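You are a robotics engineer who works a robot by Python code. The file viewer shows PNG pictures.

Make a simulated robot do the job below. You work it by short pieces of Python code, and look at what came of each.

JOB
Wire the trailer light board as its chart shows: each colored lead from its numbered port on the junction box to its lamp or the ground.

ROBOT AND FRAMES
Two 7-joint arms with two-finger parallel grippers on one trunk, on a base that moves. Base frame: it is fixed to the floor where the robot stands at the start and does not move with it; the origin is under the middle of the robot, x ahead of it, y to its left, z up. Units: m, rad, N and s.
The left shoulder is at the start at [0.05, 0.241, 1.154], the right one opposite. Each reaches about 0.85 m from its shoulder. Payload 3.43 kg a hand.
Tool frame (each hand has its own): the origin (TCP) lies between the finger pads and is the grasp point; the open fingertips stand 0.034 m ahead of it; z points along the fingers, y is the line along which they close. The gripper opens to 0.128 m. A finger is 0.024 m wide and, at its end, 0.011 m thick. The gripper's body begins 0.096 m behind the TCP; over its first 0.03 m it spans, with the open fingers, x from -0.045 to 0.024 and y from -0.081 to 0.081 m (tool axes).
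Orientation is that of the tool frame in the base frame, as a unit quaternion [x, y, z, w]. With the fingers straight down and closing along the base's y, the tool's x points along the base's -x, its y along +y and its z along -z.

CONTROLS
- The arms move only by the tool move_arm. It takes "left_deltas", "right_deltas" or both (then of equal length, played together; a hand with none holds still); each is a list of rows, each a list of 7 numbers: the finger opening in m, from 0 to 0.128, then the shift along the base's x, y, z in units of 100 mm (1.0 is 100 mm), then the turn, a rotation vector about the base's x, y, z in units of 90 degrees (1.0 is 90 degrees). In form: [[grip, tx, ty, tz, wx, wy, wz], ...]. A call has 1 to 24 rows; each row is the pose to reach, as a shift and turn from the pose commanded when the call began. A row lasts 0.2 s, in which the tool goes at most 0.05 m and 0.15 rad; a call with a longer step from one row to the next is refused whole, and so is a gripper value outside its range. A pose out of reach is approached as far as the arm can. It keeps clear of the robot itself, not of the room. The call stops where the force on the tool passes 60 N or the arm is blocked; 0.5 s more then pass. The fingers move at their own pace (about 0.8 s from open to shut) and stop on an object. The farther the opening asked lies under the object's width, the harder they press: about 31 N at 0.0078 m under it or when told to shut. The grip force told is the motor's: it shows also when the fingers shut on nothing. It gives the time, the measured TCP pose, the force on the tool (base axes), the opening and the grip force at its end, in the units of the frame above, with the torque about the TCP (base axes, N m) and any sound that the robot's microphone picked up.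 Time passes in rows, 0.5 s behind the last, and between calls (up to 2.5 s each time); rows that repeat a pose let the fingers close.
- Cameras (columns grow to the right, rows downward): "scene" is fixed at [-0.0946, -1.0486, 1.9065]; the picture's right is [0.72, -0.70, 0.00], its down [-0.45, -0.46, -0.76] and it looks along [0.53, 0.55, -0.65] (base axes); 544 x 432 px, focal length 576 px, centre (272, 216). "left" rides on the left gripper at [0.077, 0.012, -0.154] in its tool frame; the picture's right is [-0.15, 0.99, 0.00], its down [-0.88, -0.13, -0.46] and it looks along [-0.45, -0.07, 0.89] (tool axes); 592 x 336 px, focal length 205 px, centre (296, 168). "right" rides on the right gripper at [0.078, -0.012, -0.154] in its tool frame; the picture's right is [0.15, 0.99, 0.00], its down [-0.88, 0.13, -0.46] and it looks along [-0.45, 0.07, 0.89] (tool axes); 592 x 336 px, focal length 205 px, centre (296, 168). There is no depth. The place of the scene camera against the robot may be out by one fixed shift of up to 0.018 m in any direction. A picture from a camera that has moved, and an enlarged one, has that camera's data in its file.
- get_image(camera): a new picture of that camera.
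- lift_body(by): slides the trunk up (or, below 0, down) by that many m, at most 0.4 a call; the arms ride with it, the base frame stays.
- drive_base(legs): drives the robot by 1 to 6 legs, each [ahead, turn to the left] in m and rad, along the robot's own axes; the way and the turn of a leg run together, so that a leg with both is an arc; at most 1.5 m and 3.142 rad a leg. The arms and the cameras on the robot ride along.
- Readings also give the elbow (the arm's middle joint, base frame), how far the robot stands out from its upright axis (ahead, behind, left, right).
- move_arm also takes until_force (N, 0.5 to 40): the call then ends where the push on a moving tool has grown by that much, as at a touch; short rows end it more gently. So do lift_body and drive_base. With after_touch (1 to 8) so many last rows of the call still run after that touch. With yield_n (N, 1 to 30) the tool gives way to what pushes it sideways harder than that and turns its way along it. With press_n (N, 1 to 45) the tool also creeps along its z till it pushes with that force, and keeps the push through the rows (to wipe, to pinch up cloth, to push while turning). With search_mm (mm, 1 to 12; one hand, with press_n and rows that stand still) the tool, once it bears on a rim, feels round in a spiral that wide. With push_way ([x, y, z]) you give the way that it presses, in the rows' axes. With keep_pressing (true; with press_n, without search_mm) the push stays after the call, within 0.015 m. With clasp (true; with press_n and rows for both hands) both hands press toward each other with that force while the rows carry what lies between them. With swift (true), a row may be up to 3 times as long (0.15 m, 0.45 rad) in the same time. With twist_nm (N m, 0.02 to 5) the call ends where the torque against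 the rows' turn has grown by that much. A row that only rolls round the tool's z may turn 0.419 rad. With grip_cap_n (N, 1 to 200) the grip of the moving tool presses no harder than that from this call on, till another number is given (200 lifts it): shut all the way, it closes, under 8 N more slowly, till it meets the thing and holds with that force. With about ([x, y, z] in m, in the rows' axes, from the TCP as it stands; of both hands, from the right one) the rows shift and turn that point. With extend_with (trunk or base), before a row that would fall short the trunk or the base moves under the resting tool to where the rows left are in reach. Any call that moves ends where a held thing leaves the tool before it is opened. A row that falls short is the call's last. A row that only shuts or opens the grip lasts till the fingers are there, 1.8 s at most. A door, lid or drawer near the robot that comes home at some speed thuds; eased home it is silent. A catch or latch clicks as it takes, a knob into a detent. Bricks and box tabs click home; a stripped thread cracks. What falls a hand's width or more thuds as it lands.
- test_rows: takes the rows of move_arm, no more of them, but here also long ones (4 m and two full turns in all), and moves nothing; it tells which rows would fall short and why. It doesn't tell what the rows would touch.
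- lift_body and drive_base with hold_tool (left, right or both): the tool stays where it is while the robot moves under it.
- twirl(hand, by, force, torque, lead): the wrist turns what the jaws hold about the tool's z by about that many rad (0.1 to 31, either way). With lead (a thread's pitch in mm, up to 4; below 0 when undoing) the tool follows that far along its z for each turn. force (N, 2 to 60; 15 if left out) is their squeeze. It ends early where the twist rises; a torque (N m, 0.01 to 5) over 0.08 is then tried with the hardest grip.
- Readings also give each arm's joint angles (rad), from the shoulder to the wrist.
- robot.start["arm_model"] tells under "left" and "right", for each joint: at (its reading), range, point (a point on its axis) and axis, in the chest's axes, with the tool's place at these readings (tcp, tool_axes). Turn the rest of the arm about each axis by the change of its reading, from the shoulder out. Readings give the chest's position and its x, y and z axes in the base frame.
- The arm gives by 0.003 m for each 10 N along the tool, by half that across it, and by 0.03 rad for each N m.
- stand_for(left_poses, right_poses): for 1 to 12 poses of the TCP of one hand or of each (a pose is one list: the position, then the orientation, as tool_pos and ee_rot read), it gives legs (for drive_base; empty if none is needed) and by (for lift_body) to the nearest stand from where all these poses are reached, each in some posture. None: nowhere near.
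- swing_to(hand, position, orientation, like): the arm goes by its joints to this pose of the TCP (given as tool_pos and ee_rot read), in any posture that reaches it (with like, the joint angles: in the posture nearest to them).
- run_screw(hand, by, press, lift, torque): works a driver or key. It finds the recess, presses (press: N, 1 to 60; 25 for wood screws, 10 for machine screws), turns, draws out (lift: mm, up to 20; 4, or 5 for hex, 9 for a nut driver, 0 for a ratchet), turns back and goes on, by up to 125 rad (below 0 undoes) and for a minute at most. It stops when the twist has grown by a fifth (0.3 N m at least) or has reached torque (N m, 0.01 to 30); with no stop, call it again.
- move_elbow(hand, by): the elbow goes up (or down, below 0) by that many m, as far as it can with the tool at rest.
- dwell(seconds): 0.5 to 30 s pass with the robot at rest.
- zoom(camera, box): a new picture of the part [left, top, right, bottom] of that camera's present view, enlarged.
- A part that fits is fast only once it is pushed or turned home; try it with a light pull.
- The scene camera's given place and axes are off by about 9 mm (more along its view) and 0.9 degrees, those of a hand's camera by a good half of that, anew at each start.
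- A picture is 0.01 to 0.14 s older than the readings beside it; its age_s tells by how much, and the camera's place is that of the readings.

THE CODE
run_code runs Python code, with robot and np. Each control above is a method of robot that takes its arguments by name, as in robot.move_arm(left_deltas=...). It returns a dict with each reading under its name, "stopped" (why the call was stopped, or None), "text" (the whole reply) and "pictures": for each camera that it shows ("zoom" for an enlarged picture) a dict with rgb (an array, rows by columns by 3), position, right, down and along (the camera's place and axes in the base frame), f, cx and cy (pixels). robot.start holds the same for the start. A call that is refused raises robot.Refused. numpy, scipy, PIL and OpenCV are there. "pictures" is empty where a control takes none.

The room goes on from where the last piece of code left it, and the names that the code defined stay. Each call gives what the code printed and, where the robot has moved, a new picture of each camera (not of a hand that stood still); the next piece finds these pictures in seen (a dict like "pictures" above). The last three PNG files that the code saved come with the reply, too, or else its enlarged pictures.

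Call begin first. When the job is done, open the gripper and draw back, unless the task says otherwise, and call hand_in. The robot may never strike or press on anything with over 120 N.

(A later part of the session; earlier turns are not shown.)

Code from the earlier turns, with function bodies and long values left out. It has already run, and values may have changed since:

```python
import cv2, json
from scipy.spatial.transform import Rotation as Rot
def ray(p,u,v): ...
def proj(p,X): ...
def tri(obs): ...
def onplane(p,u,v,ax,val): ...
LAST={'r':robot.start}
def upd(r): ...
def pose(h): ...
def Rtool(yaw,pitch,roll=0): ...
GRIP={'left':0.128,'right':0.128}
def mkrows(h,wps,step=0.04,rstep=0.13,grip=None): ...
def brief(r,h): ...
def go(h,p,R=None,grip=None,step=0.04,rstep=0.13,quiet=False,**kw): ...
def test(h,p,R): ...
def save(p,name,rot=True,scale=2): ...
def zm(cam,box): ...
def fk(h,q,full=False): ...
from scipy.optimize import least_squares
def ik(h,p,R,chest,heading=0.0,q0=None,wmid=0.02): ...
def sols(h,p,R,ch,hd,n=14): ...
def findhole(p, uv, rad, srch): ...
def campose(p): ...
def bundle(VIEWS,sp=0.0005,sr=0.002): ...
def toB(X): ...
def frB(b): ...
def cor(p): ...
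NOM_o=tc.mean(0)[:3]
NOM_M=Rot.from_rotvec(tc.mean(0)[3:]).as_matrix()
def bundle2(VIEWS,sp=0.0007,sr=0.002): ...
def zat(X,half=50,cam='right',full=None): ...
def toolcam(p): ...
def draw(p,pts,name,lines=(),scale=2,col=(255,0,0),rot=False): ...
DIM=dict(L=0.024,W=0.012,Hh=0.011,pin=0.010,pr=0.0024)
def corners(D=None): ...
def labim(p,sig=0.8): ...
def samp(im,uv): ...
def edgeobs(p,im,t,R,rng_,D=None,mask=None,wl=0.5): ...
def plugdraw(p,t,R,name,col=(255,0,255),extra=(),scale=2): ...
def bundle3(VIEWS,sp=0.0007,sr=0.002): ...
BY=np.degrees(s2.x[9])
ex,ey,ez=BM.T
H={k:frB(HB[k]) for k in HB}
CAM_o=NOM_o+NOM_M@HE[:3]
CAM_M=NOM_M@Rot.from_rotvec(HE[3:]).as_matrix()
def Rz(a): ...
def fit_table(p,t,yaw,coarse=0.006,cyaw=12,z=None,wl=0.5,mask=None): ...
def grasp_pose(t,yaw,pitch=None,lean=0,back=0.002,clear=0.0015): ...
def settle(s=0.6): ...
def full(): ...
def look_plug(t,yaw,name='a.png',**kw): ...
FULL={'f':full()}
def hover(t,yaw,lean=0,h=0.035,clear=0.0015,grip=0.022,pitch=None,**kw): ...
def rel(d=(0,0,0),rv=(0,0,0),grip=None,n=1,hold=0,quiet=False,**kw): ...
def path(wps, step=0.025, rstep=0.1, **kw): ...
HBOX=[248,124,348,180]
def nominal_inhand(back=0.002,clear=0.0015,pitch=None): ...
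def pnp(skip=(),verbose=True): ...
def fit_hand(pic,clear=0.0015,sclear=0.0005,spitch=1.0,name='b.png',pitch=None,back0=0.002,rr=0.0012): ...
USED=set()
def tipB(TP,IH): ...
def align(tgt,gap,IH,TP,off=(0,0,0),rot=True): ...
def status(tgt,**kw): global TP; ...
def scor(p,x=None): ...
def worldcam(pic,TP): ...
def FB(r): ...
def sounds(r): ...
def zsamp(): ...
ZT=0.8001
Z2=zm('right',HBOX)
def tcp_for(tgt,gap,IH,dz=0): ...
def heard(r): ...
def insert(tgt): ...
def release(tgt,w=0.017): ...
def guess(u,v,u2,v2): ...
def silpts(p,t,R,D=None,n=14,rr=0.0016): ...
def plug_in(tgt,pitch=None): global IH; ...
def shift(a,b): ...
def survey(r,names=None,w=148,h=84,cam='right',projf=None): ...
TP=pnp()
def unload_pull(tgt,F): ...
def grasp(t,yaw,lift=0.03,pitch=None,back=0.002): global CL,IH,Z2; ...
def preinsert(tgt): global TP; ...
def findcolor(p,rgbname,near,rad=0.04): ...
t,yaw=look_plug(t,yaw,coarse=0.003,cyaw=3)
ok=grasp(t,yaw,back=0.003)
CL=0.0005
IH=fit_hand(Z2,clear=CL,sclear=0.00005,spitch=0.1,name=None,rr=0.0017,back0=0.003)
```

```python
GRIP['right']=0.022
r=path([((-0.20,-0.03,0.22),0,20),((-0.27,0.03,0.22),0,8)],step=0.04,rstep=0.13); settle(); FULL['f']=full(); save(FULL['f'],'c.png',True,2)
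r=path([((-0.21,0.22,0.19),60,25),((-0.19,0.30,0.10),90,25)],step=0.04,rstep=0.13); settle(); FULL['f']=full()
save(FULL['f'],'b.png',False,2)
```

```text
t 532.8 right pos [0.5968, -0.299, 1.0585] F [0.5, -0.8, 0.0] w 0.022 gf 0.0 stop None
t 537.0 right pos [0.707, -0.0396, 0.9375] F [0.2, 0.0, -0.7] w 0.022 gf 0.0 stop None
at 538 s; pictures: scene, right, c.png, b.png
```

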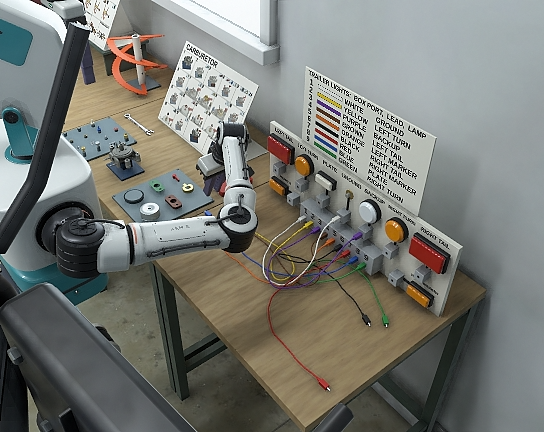

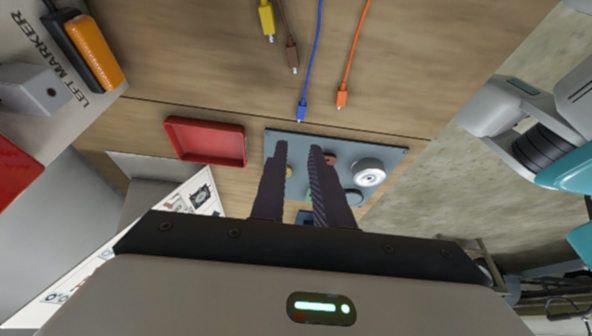

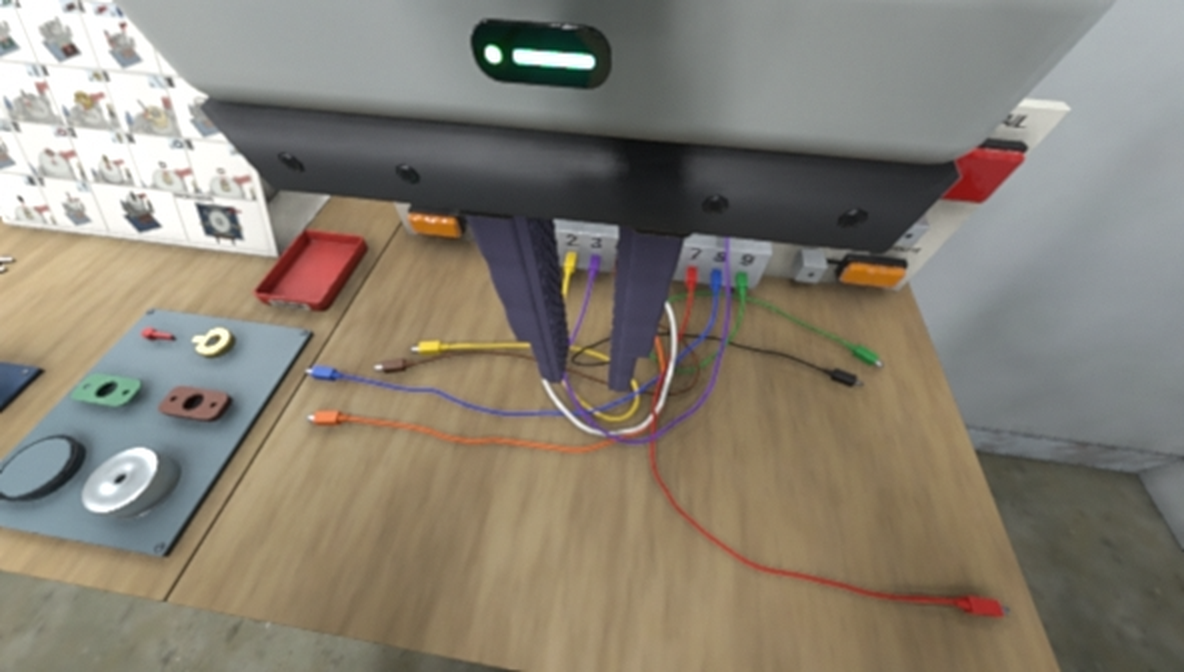

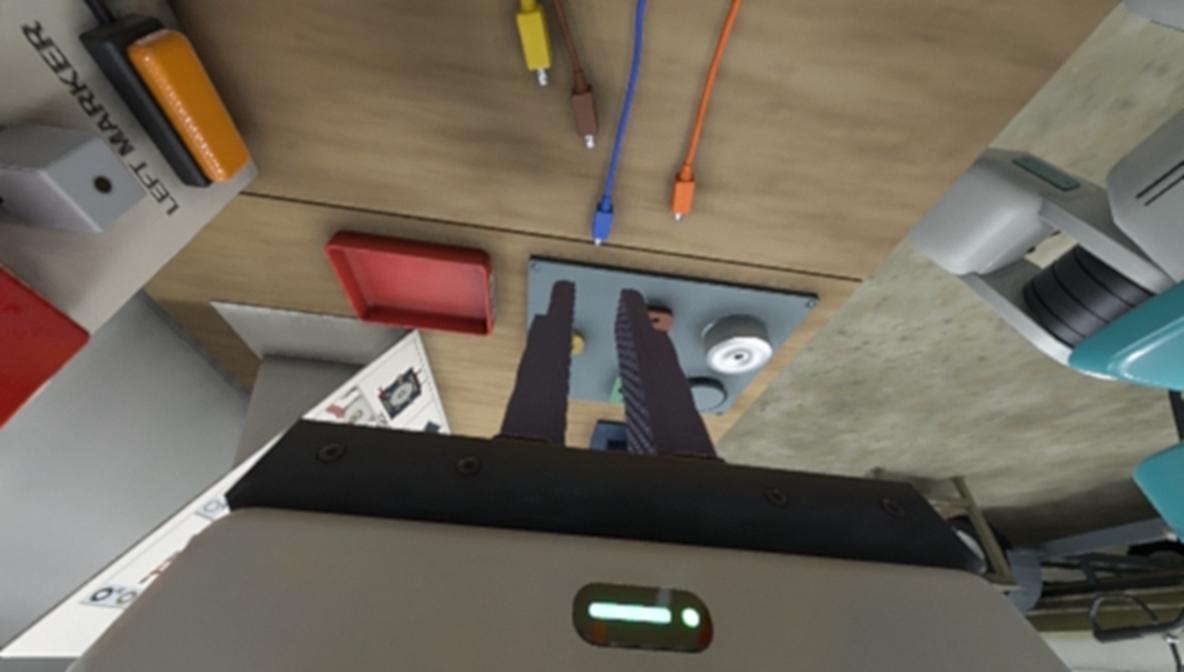

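```python
t,yaw=guess(302,102,300,118)
t,yaw=look_plug(t,yaw)
hover(t,yaw)
t,yaw=look_plug(t,yaw,coarse=0.003,cyaw=3)
```

```text
plug [-193.1726  345.1399  -31.7623] yawB 90.6 err 0.24
t 538.6 right pos [0.7052, -0.0208, 0.8723] F [-0.1, -0.4, -0.9] w 0.022 gf 0.1 stop None
plug [-193.3988  345.8338  -31.7623] yawB 90.4 err 0.24
at 539 s; pictures: scene, right, a.png
```

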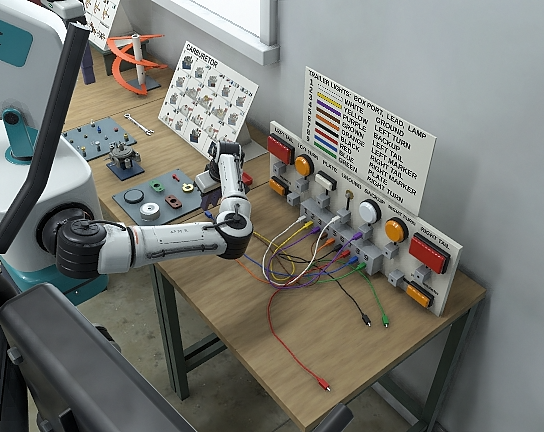

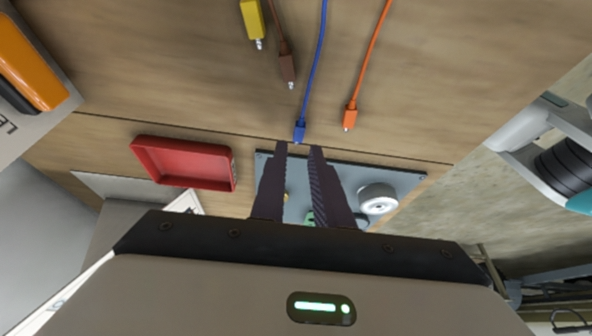

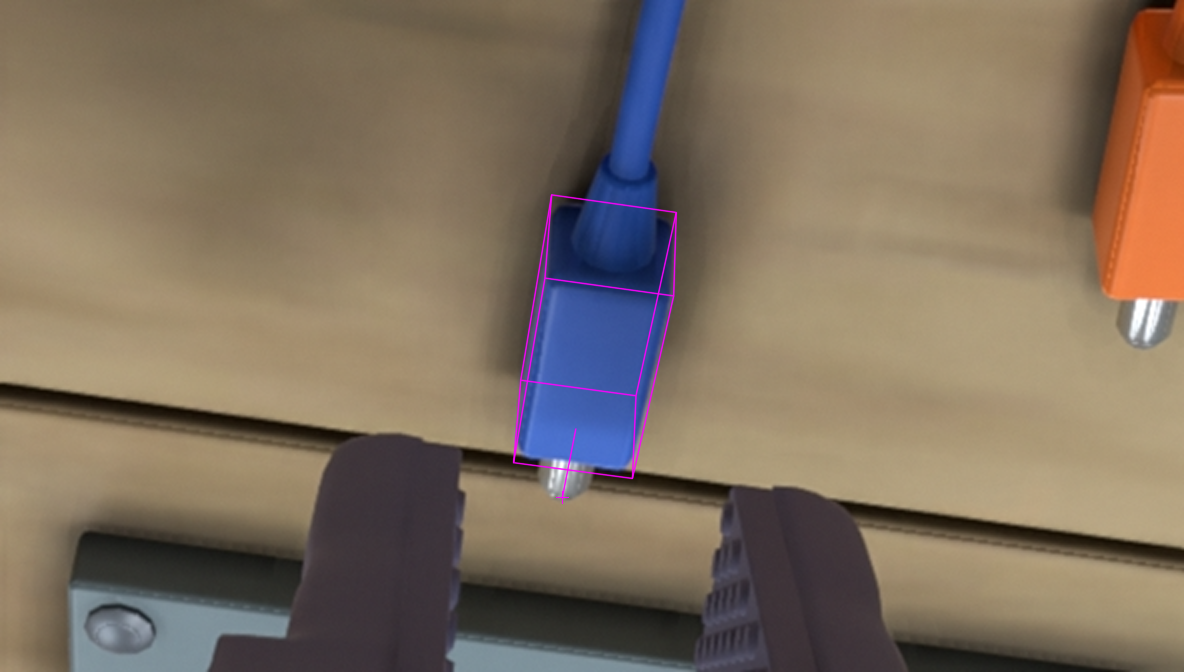

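```python
ok=grasp(t,yaw,back=0.003); print(ok)
if ok:
    r=path([((-0.19,0.24,0.11),80,25),((-0.17,0.14,0.17),40,25),((-0.11,0.082,0.16),0,25),((-0.07,0.082,0.14),0,25)]); settle()
    save(full(),'c.png',True,2)
```

```text
touch 4 [-0.  -0.3  1.7] [-0.4859 -0.3297]
shift 3.1 clear 0.74 [ 0.4  0.1 -0.1]
t 548.5 right pos [0.7046, -0.0221, 0.8668] F [0.5, 0.8, -0.7] w 0.0109 gf 30.8 stop None
inhand back 2.9 clear 0.7 dpitch 0.0 res [-0.3  0.1  0.1  0.1  0.3  0.3  0.3 -0.1 -0.1  0.1  0.7]
True
t 554.7 right pos [0.8011, -0.2683, 0.9783] F [1.0, 0.1, 0.5] w 0.0109 gf 30.8 stop None
at 555 s; pictures: scene, right, b.png, c.png
```

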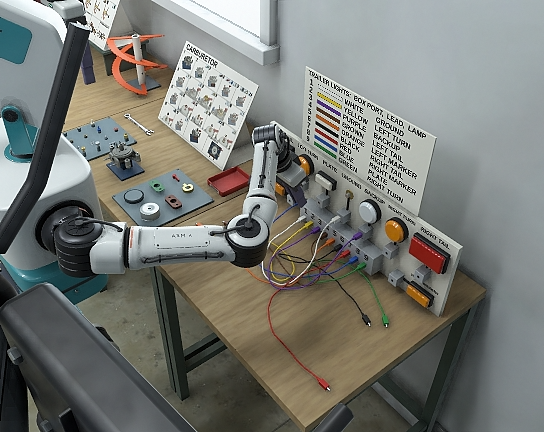

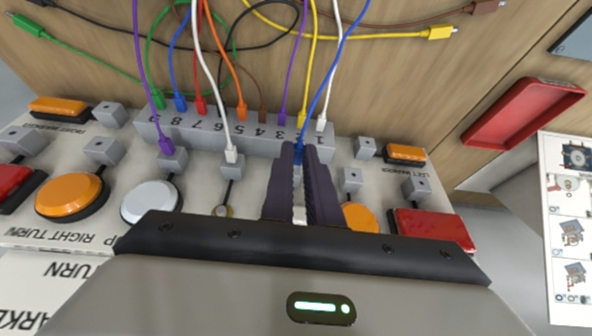

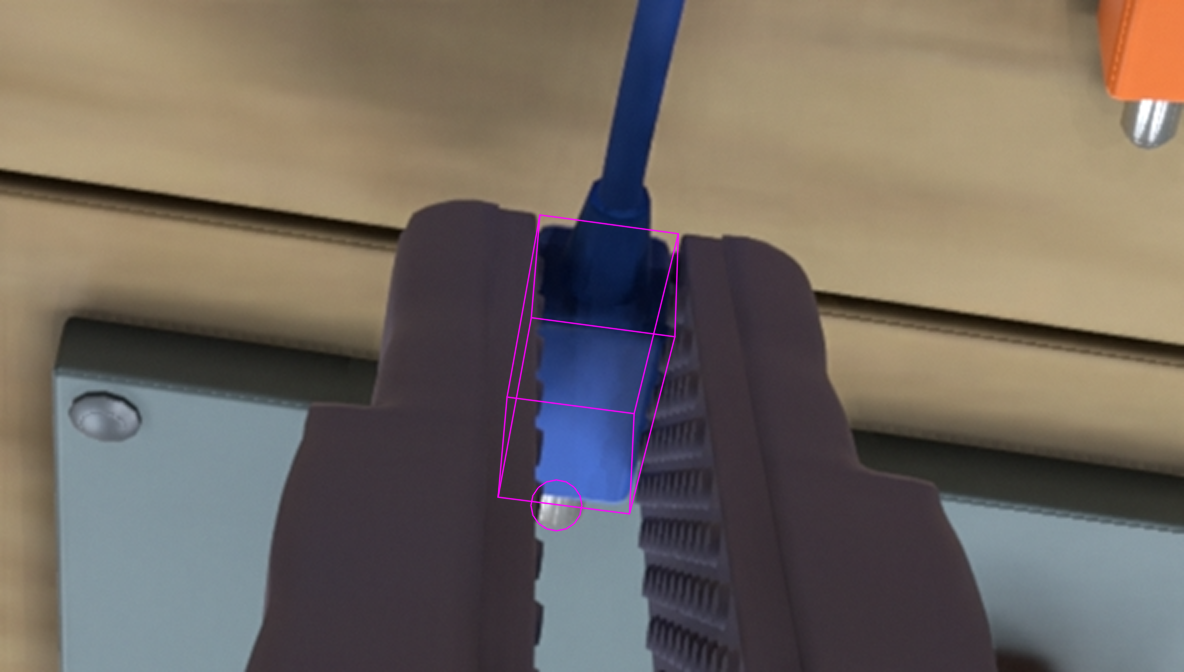

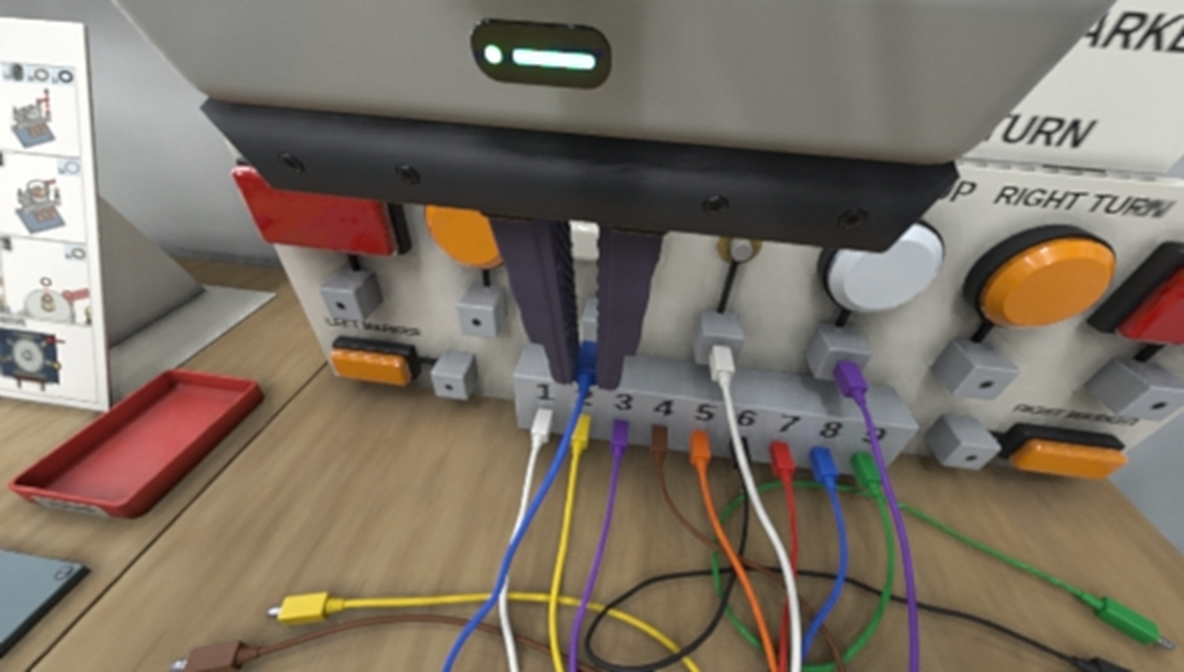

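```python
print(plug_in('PLATE'))
```

```text
pnp ['RTURN', 'LM', 'LTURN', 'LTAIL'] d [-0.4675 -0.2227 -0.558  -1.2601  0.5991  0.6917] sd [0.086  0.1065 0.0689] maxres 0.3597637701047932
tip-hole mm [-14.52  -0.83  21.1 ] rot deg [-0.19 -0.07  0.12]
t 557.8 right pos [0.8393, -0.2737, 0.9433] F [0.2, 0.2, -0.8] w 0.0109 gf 31.5 stop None
pnp ['LM', 'LTURN', 'LTAIL'] d [ 0.1779  0.0488 -0.7082 -1.3423  0.5352  0.6666] sd [0.2745 0.088  0.1908] maxres 0.20982158360695335
tip-hole mm [-5.61 -0.23  0.13] rot deg [-0.19 -0.07  0.12]
inhand back 2.8 clear 0.7 dpitch 0.0 res [0.6 1.  0.6 0.8 0.8 0.8 0.8 0.6 0.6 0.6 1. ]
t 559.2 right pos [0.844, -0.2735, 0.9416] F [0.2, -0.3, 0.0] w 0.0109 gf 30.8 stop None
(0.0, (0.1, 0.5, 0.1))
(1.5, (-1.0, -0.0, 0.8))
(3.0, (-1.9, -0.2, 0.5))
(4.5, (-3.7, 0.1, 0.1))
(6.0, (-4.2, 0.6, 0.3))
(7.5, (-6.6, -0.6, 0.7))
(9.0, (-8.3, -0.8, 0.6))
(10.5, (-10.0, -0.9, 1.2))
(12.0, (-8.0, 0.0, 0.2))
(13.5, (-8.2, -0.5, 0.9), 'heard: snap')
(15.0, (-11.7, -0.4, 1.2))
snap True
[-0.5 -0.6 -0.8] []
[ 3.1  0.  -0.8] []
pnp ['LM', 'LTURN', 'LTAIL'] d [ 0.5483 -0.0703 -0.0725 -1.5192 -0.2197  2.241 ] sd [0.2726 0.0816 0.191 ] maxres 0.33997883130673645
tip-hole mm [10.36  0.14  0.06] rot deg [ 0.3  -0.09  0.09]
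open [ 0.1 -0.1  0.1] 0.0169 []
t 574.9 right pos [0.8091, -0.2717, 1.023] F [0.0, -1.6, -0.7] w 0.0169 gf 0.1 stop None
[]
True
at 575 s; pictures: scene, right, b.png, a.png, c.png
```

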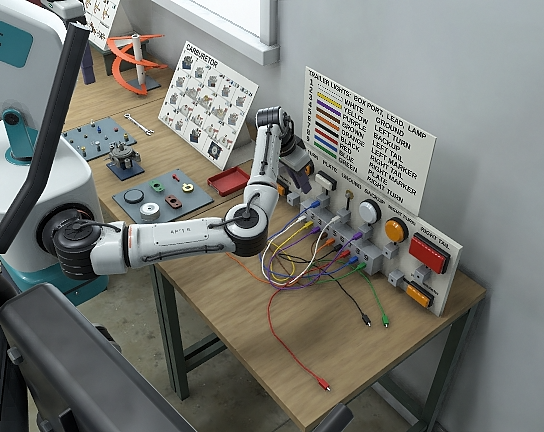

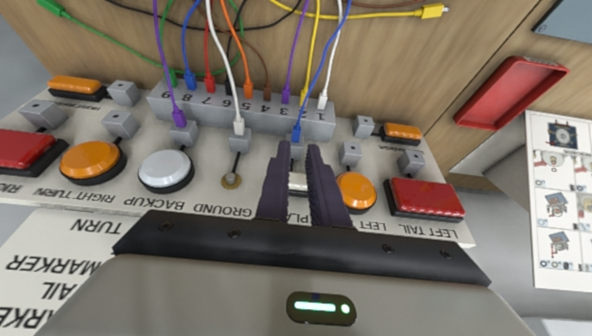

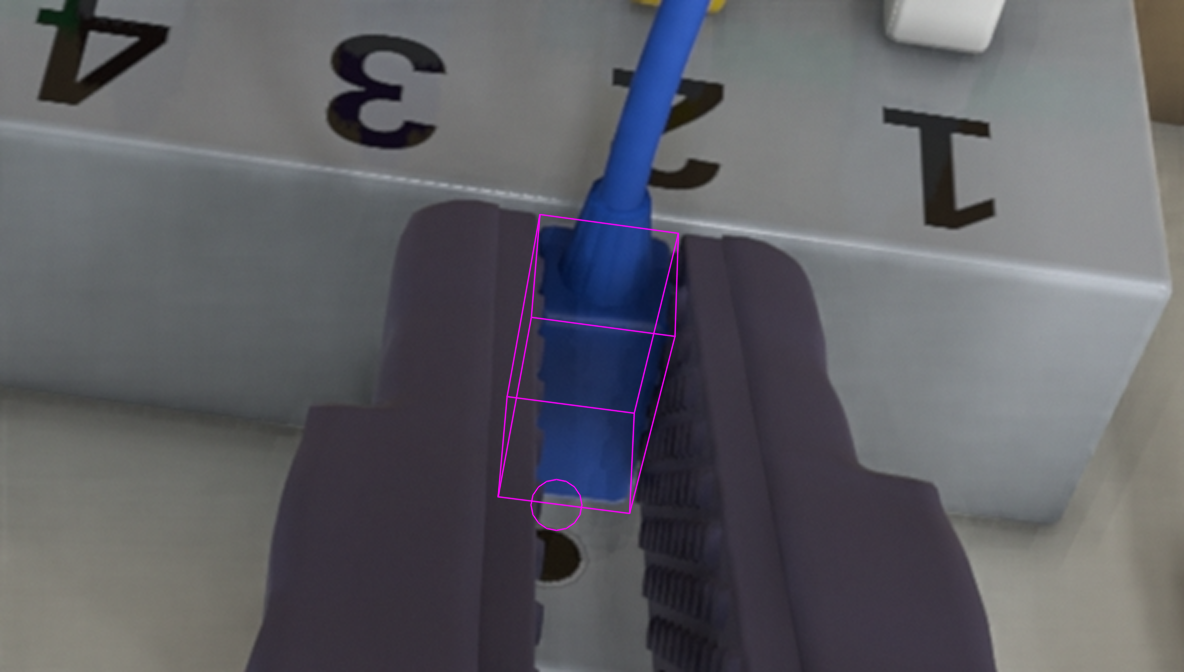

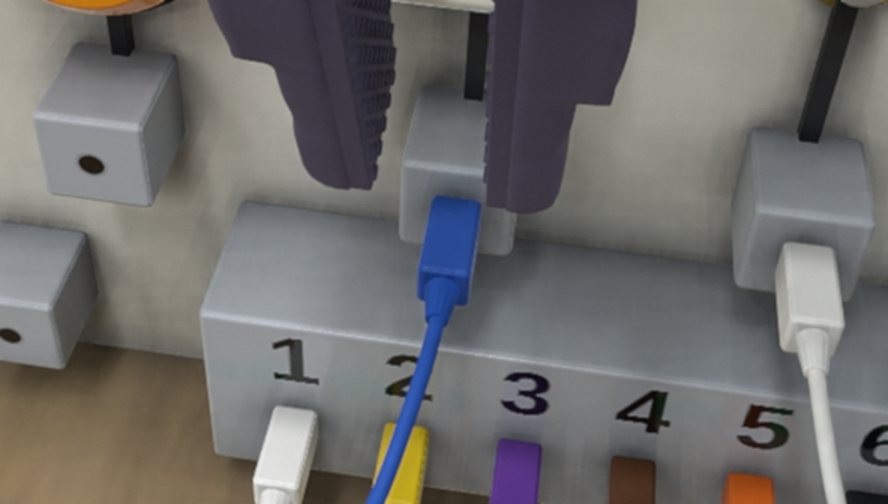

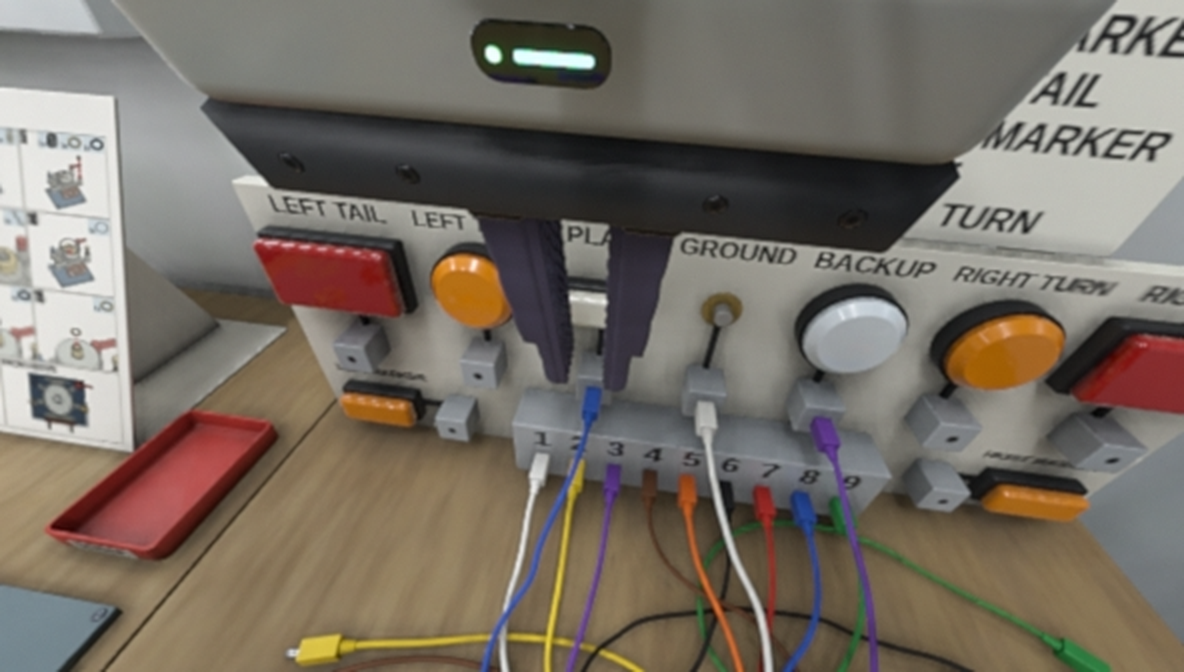

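```python
def target_obs(tgt,TP0):
    pic=zm('right',HBOX); p=worldcam(pic,TP0); g=cv2.GaussianBlur(np.asarray(pic['rgb']).astype(np.float32).mean(2),(0,0),0.8)[...,None].repeat(3,2)
    a=np.linspace(0,2*np.pi,48,endpoint=False); N=np.outer(np.cos(a),ey)+np.outer(np.sin(a),ez)
    c=proj(p,H[tgt]); U=proj(p,H[tgt]+0.0027*N)-c; n=np.gradient(np.r_[U[-1:],U,U[:1]],axis=0)[1:-1][:,::-1]*[1,-1]; n/=np.linalg.norm(n,axis=1)[:,None]; n*=np.sign((n*U).sum(1))[:,None]
    tip=proj(toolcam(pic),IH[0]+IH[1].apply([DIM['pin'],0,0]))
    vis=lambda Q:(Q[...,0]>275)&(Q[...,0]<317)&(Q[...,1]>tip[1]+5)&(Q[...,1]<333)
    best=(-1,)
    for du in np.arange(-12,12.1,1):
        for dv in np.arange(-12,12.1,1):
            Q=c+[du,dv]+U; k=vis(Q)
            if k.sum()<16: continue
            sc=np.mean(samp(g,Q[k]+n[k]*1.5)[:,0]-samp(g,Q[k]-n[k]*1.5)[:,0])
            if sc>best[0]: best=(sc,np.array([du,dv]))
    if best[0]<18: print('target not seen',best[0]); return None
    x=np.r_[c+best[1],1.0]; Q=x[:2]+U; k=vis(Q); ss=np.arange(-3,3.01,0.2)
    QQ=Q[k][:,None]+n[k][:,None]*ss[None,:,None]; gr=samp(g,QQ+n[k][:,None]*0.7)[...,0]-samp(g,QQ-n[k][:,None]*0.7)[...,0]
    q=QQ[np.arange(k.sum()),gr.argmax(1)]
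    sol=least_squares(lambda y:np.r_[((y[:2]+U[k]*y[2]-q)*n[k]).sum(1)/0.4,(y[2]-1)/0.02],x,loss='cauchy'); x=sol.x
    print('target hole: shift px',np.round(x[:2]-c,1),'scale',round(x[2],3),'n',k.sum(),'score',round(best[0]))
    return ((x[0]-pic['cx'])/pic['f'],(x[1]-pic['cy'])/pic['f'],1)
def pnp(skip=(),verbose=True,tgt=None,prior=None):
    r=dict(LAST['r']); r['pictures']={}
    V=survey(r,[k for k in H if k not in skip and k not in USED] or [tgt or 'p5'],projf=lambda p,X:proj(cor(p),X))
    tp,Rt=V['tool']; o,M=V['cam']
    Rc=Rot.from_matrix(M@NOM_M.T); tc=o-Rc.apply(NOM_o)
    tp=(tp+tc)/2; sp_=0.0008
    if prior is not None: tp=(tp+prior)/2; sp_=0.0005
    def solve():
        def f(x):
            R=Rot.from_rotvec(x[3:])*Rt; o=tp+x[:3]+R.apply(CAM_o); M=R.as_matrix()@CAM_M; out=[]
            for k,ob in V['obs'].items():
                c=M.T@(H[k]-o); sg=0.0005 if k==tgt else 0.0002; out+=[(c[0]/c[2]-ob[0])/sg,(c[1]/c[2]-ob[1])/sg]
            return np.r_[out,x[:3]/sp_,x[3:]/0.002]
        return least_squares(f,np.zeros(6),loss='soft_l1',x_scale=0.001)
    sol=solve(); x=sol.x
    if tgt and tgt not in V['obs']:
        ob=target_obs(tgt,(tp+x[:3],Rot.from_rotvec(x[3:])*Rt))
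        if ob: V['obs'][tgt]=ob; sol=solve(); x=sol.x
    sd=np.sqrt(np.diag(np.linalg.inv(sol.jac.T@sol.jac)))
    if verbose: print('pnp',list(V['obs']),'d',np.round(x*1000,1),'sd',np.round(sd[:3]*1000,2),'maxres',np.round(np.abs(sol.fun[:-6]).max(),2) if len(V['obs']) else None)
    return tp+x[:3],Rot.from_rotvec(x[3:])*Rt
def preinsert(tgt,dz=0.022,gap=0.014):
    global TP
    p_,R_=tcp_for(tgt,gap,IH,dz); go('right',p_,R_,step=0.015,quiet=True); settle(0.5)
    e=status(tgt); r=align(tgt,0.007,IH,TP); settle(0.5); return status(tgt,tgt=tgt,prior=tcp_for(tgt,0.007,IH)[0])
GRIP['right']=0.022
r=path([((-0.13,0.16,0.19),50,25),((-0.14,0.22,0.11),90,25)],step=0.04,rstep=0.13); settle(); FULL['f']=full()
save(FULL['f'],'b.png',False,2)
t,yaw=look_plug(frB([-0.137,0.24,-0.03]),BY+98,coarse=0.014)
```

```text
t 578.4 right pos [0.7464, -0.1245, 0.9463] F [-0.1, -1.8, -0.4] w 0.0219 gf 0.0 stop None
plug [-145.1943  241.2321  -31.7623] yawB 104.5 err 0.24
at 579 s; pictures: scene, right, b.png, a.png
```

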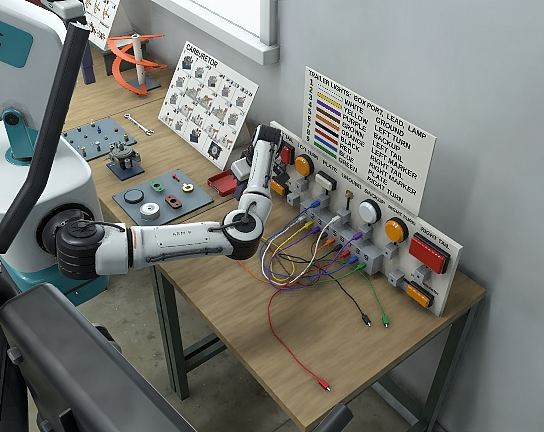

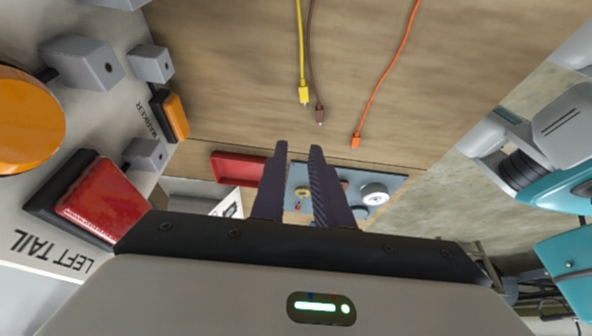

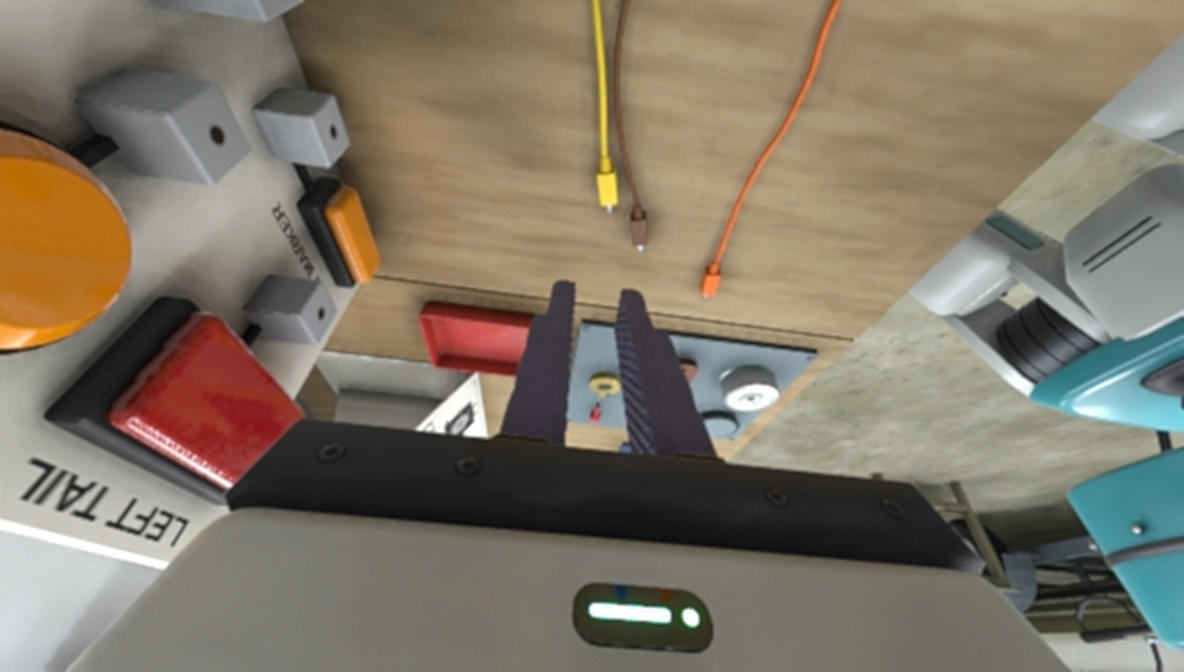

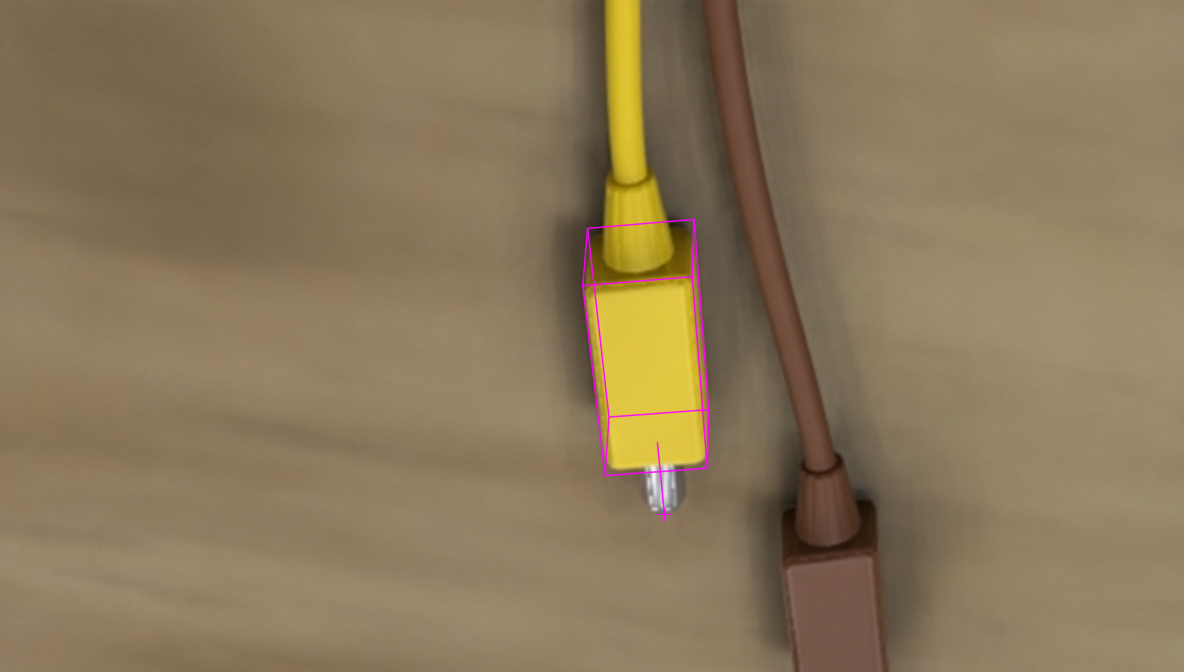

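```python
tY,yawY=t,yaw
t,yaw=guess(319,106,320,122)
t,yaw=look_plug(t,yaw)
hover(t,yaw)
t,yaw=look_plug(t,yaw,coarse=0.003,cyaw=3)
print('yellow pin tip in brown frame',Rz(yaw).inv().apply(tY+Rz(yawY).apply([0.01,0,0])-t)*1000)
```

```text
plug [-174.5829  271.8267  -31.7623] yawB 106.7 err 0.26
t 580.0 right pos [0.7211, -0.097, 0.8738] F [-0.7, 0.2, -0.6] w 0.0219 gf 0.1 stop None
plug [-174.7589  272.7892  -31.7623] yawB 108.7 err 0.25
yellow pin tip in brown frame [-29.3822 -18.6431   0.    ]
at 581 s; pictures: scene, right, a.png
```

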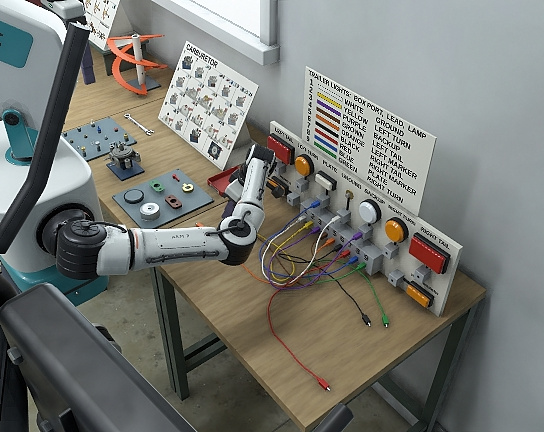

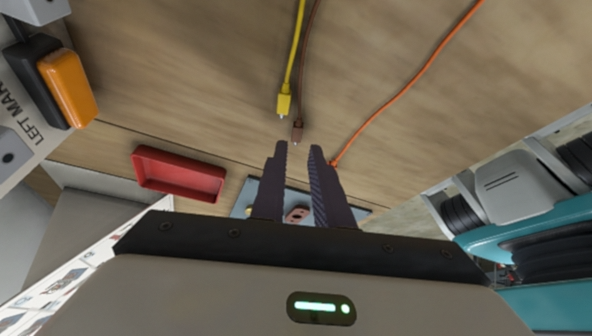

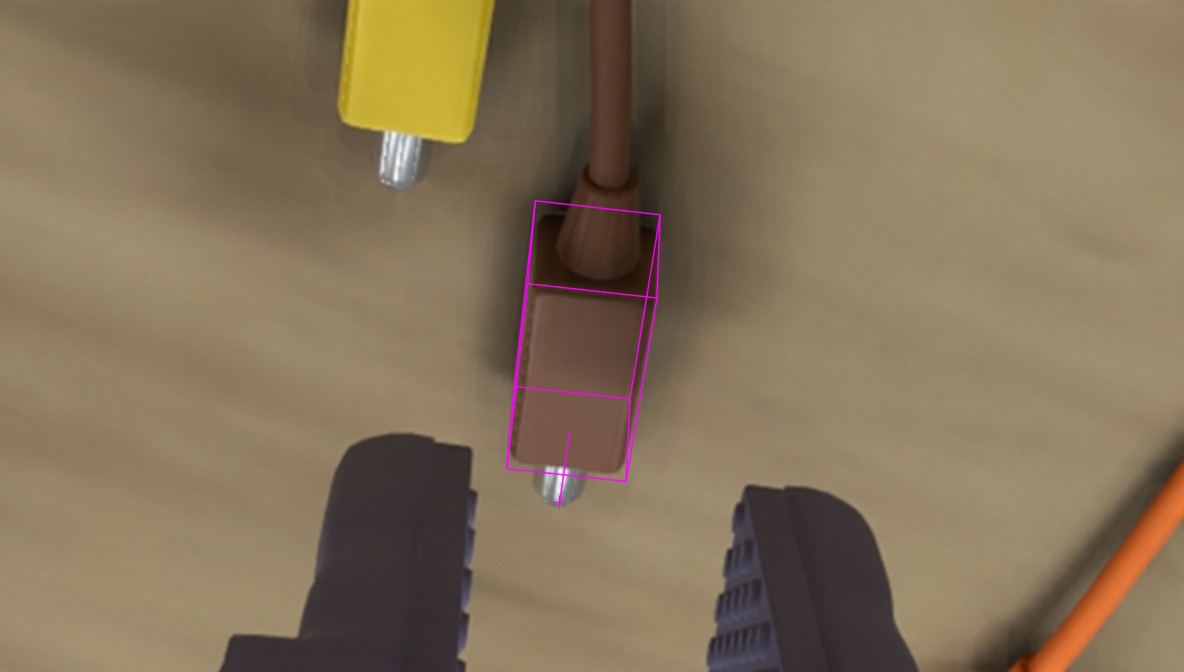

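```python
ok=grasp(t,yaw,back=0.001,lift=0.012); print(ok)
if ok:
    tn=frB([-0.199,0.274,0]); tn[2]=ZT+0.006
    Rn=Rz(BY+90)*IH[1].inv(); pn=tn-Rn.apply(IH[0])
    go('right',pn+[0,0,0.012],Rn,step=0.01,rstep=0.06); r=go('right',pn+[0,0,0.002],Rn,step=0.004,until_force=3); r=settle(0.5); F=FB(r)
    for i in range(7):
        if F[2]>0.8: break
        r=rel([0,0,-0.0007],hold=3,quiet=True); F=FB(r)
    print(i,F)
    r=rel(grip=0.022,hold=2); r=rel([0,0,0.045],n=3,hold=2); print(heard(r))
    tBr,yawBr=tn,BY+90
    hover(tY,yawY,h=0.045)
    t,yaw=look_plug(tY,yawY,coarse=0.006,cyaw=6)
```

```text
touch 4 [-1.1 -1.1  2.6] [-0.0859 -1.0366]
shift 7.2 clear 1.7 [-0.2 -0.1 -0.1]
t 589.9 right pos [0.7245, -0.093, 0.8488] F [-0.4, -0.1, 0.2] w 0.0108 gf 31.1 stop None
inhand back 3.7 clear 1.7 dpitch 0.0 res [1.3 1.3 1.3 1.1 1.5 1.5 1.3 1.1 1.3 1.1 1.5]
True
t 591.6 right pos [0.6911, -0.0925, 0.8503] F [0.7, 0.2, 0.6] w 0.0108 gf 31.0 stop None
t 592.5 right pos [0.6901, -0.0932, 0.8397] F [0.2, -0.1, 0.6] w 0.0108 gf 31.2 stop None
3 [ 0.1 -0.3  0.9]
t 596.9 right pos [0.6911, -0.0943, 0.8369] F [-0.6, -0.3, -0.8] w 0.022 gf 0.1 stop None
t 598.0 right pos [0.6915, -0.0939, 0.8822] F [-1.2, -0.2, 1.0] w 0.022 gf 0.2 stop None
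[]
t 599.0 right pos [0.7472, -0.128, 0.8829] F [0.3, 0.2, 0.1] w 0.022 gf 0.0 stop None
plug [-145.055   243.4558  -31.7623] yawB 105.3 err 0.04
at 600 s; pictures: scene, right, b.png, a.png
```

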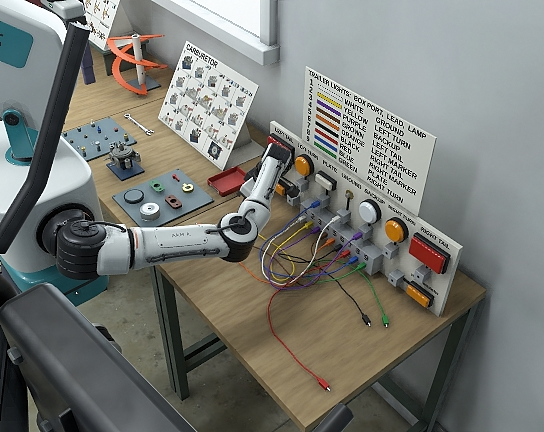

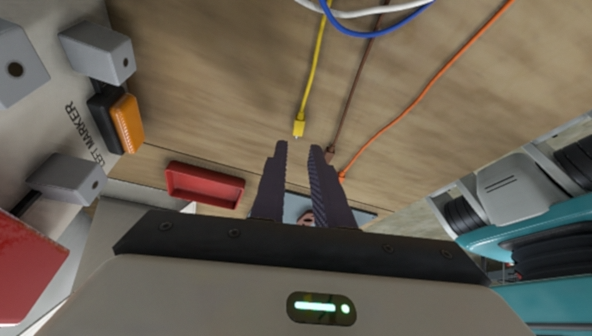

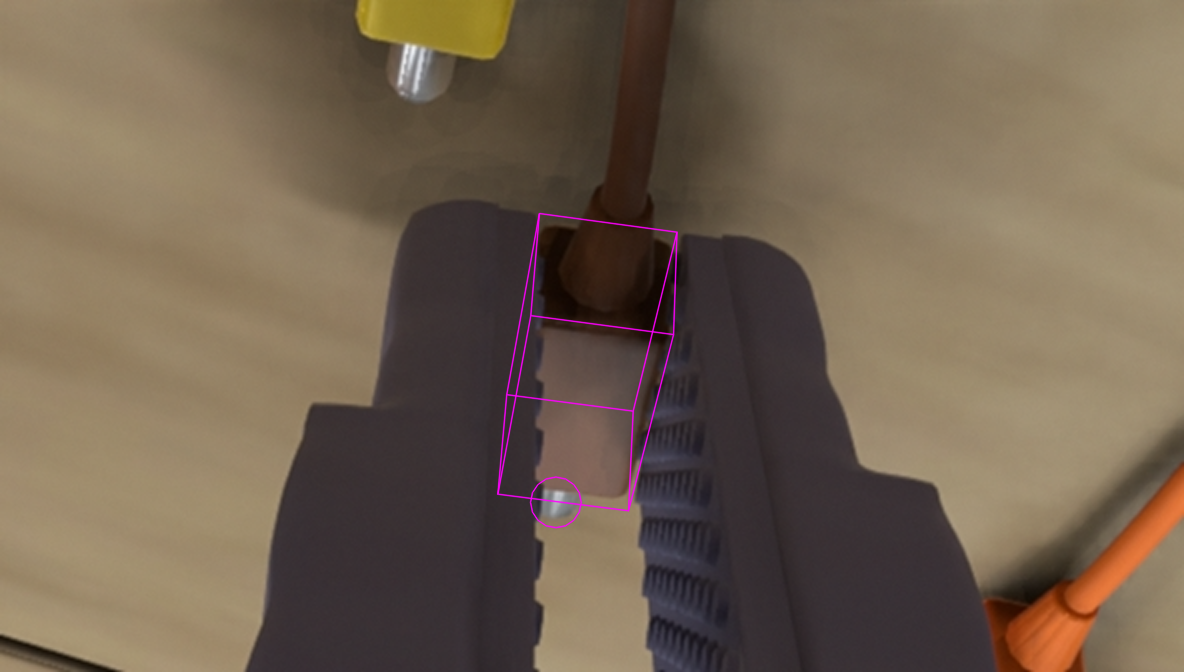

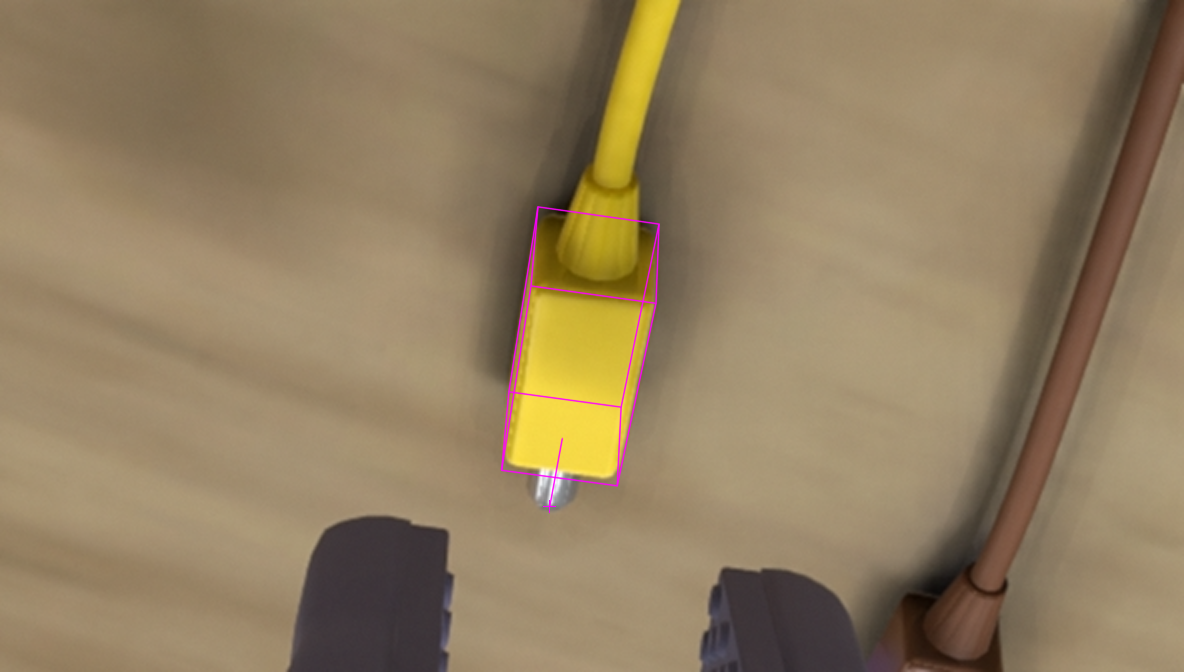

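```python
ok=grasp(t,yaw,back=0.003); print(ok)
if ok:
    r=path([((-0.135,0.21,0.08),90,25),((-0.12,0.19,0.13),40,25),((-0.07,0.172,0.135),0,25)]); settle()
    save(full(),'c.png',True,2)
```

```text
touch 4 [0.2 0.3 2.7] [ 0.3141 -1.3808]
shift 4.0 clear 0.94 [ 0.2 -0.1 -0. ]
t 609.3 right pos [0.7483, -0.1278, 0.8665] F [0.3, -0.1, -0.8] w 0.0109 gf 31.2 stop None
inhand back 3.8 clear 0.9 dpitch 0.0 res [ 0.3  0.3  0.3  0.3  0.3  0.3  0.5  0.3  0.5 -0.1  0.3]
True
t 614.6 right pos [0.8115, -0.1802, 0.9736] F [-0.5, -0.1, 0.1] w 0.0109 gf 30.9 stop None
at 615 s; pictures: scene, right, b.png, c.png
```

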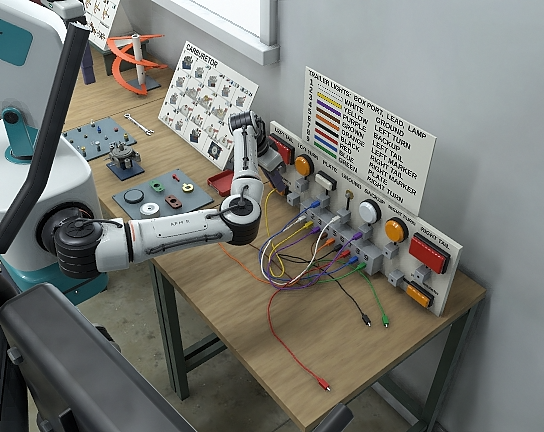

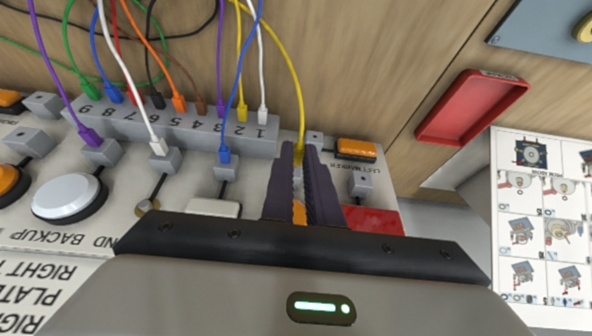

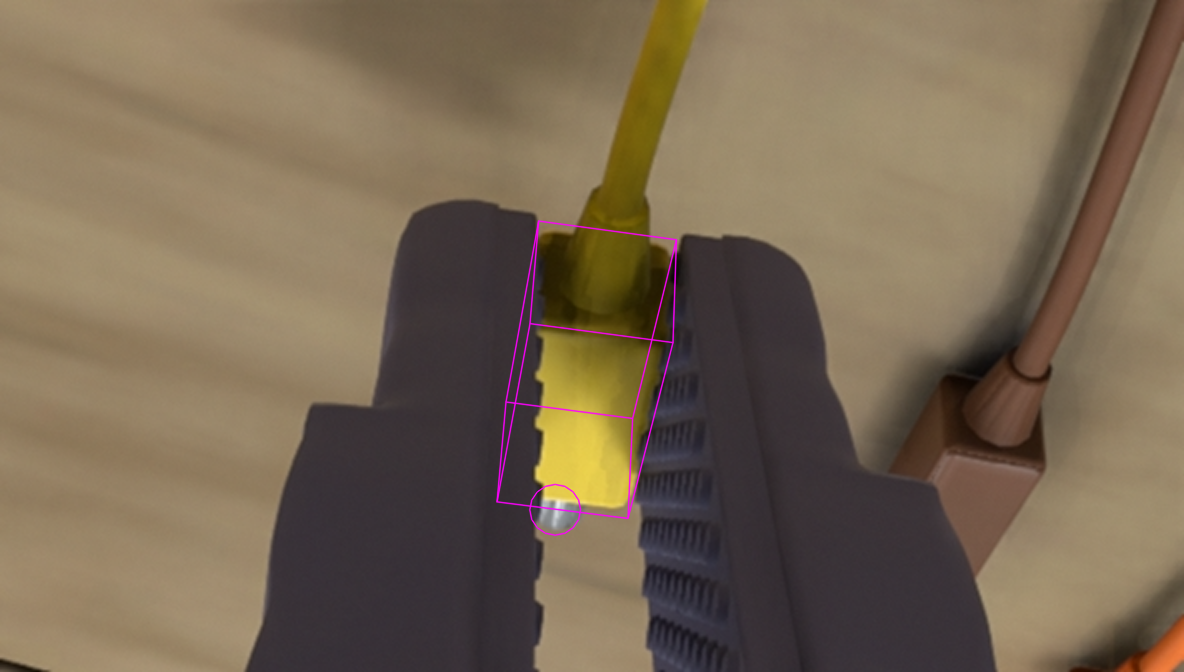

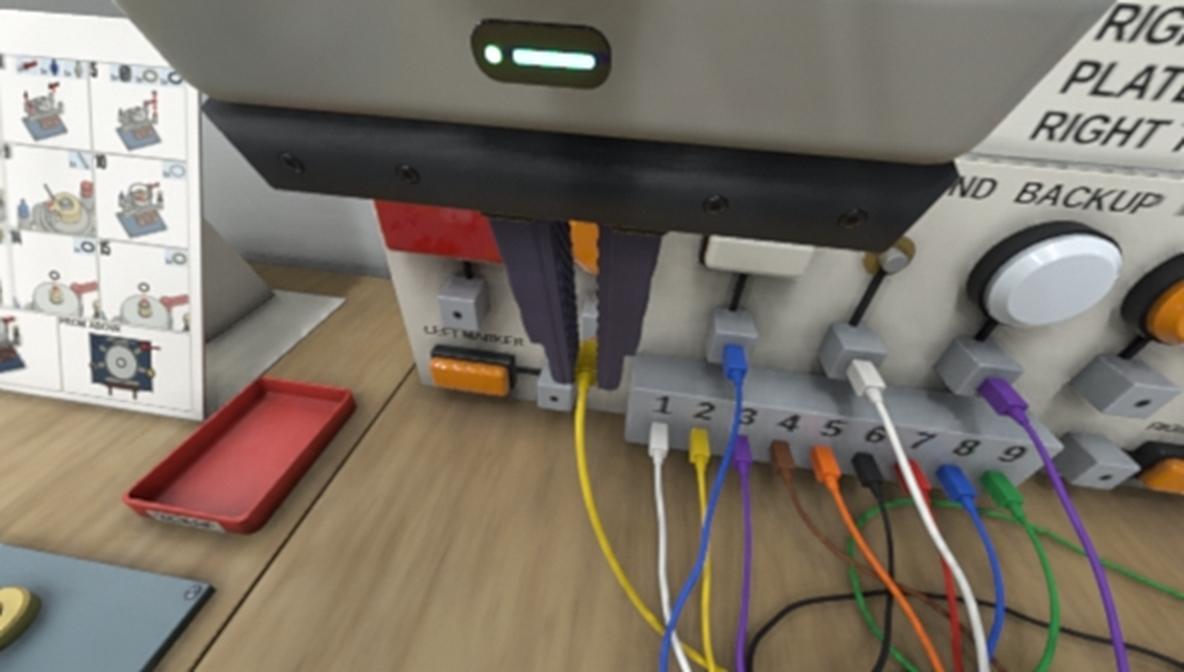

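```python
print(plug_in('LTURN'))
```

```text
pnp ['LM'] d [-0.7  0.1 -0.5  0.   0.6  0.1] sd [0.75 0.28 0.85] maxres 0.06
tip-hole mm [-14.94  -0.7   22.03] rot deg [ 0.18  0.41 -0.31]
t 617.5 right pos [0.8473, -0.1841, 0.9428] F [-0.4, -0.5, -0.2] w 0.0109 gf 30.7 stop None
Traceback (most recent call last):
  File "code82", line 1, in <module>
    print(plug_in('LTURN'))
          ~~~~~~~^^^^^^^^^
  File "code46", line 4, in plug_in
    e=preinsert(tgt)
  File "code78", line 46, in preinsert
    e=status(tgt); r=align(tgt,0.007,IH,TP); settle(0.5); return status(tgt,tgt=tgt,prior=tcp_for(tgt,0.007,IH)[0])
                                                                 ~~~~~~^^^^^^^^^^^^^^^^^^^^^^^^^^^^^^^^^^^^^^^^^^^^
TypeError: status() got multiple values for argument 'tgt'
at 618 s; pictures: scene, right, 1089_zoom.png, 1090_zoom.png
```

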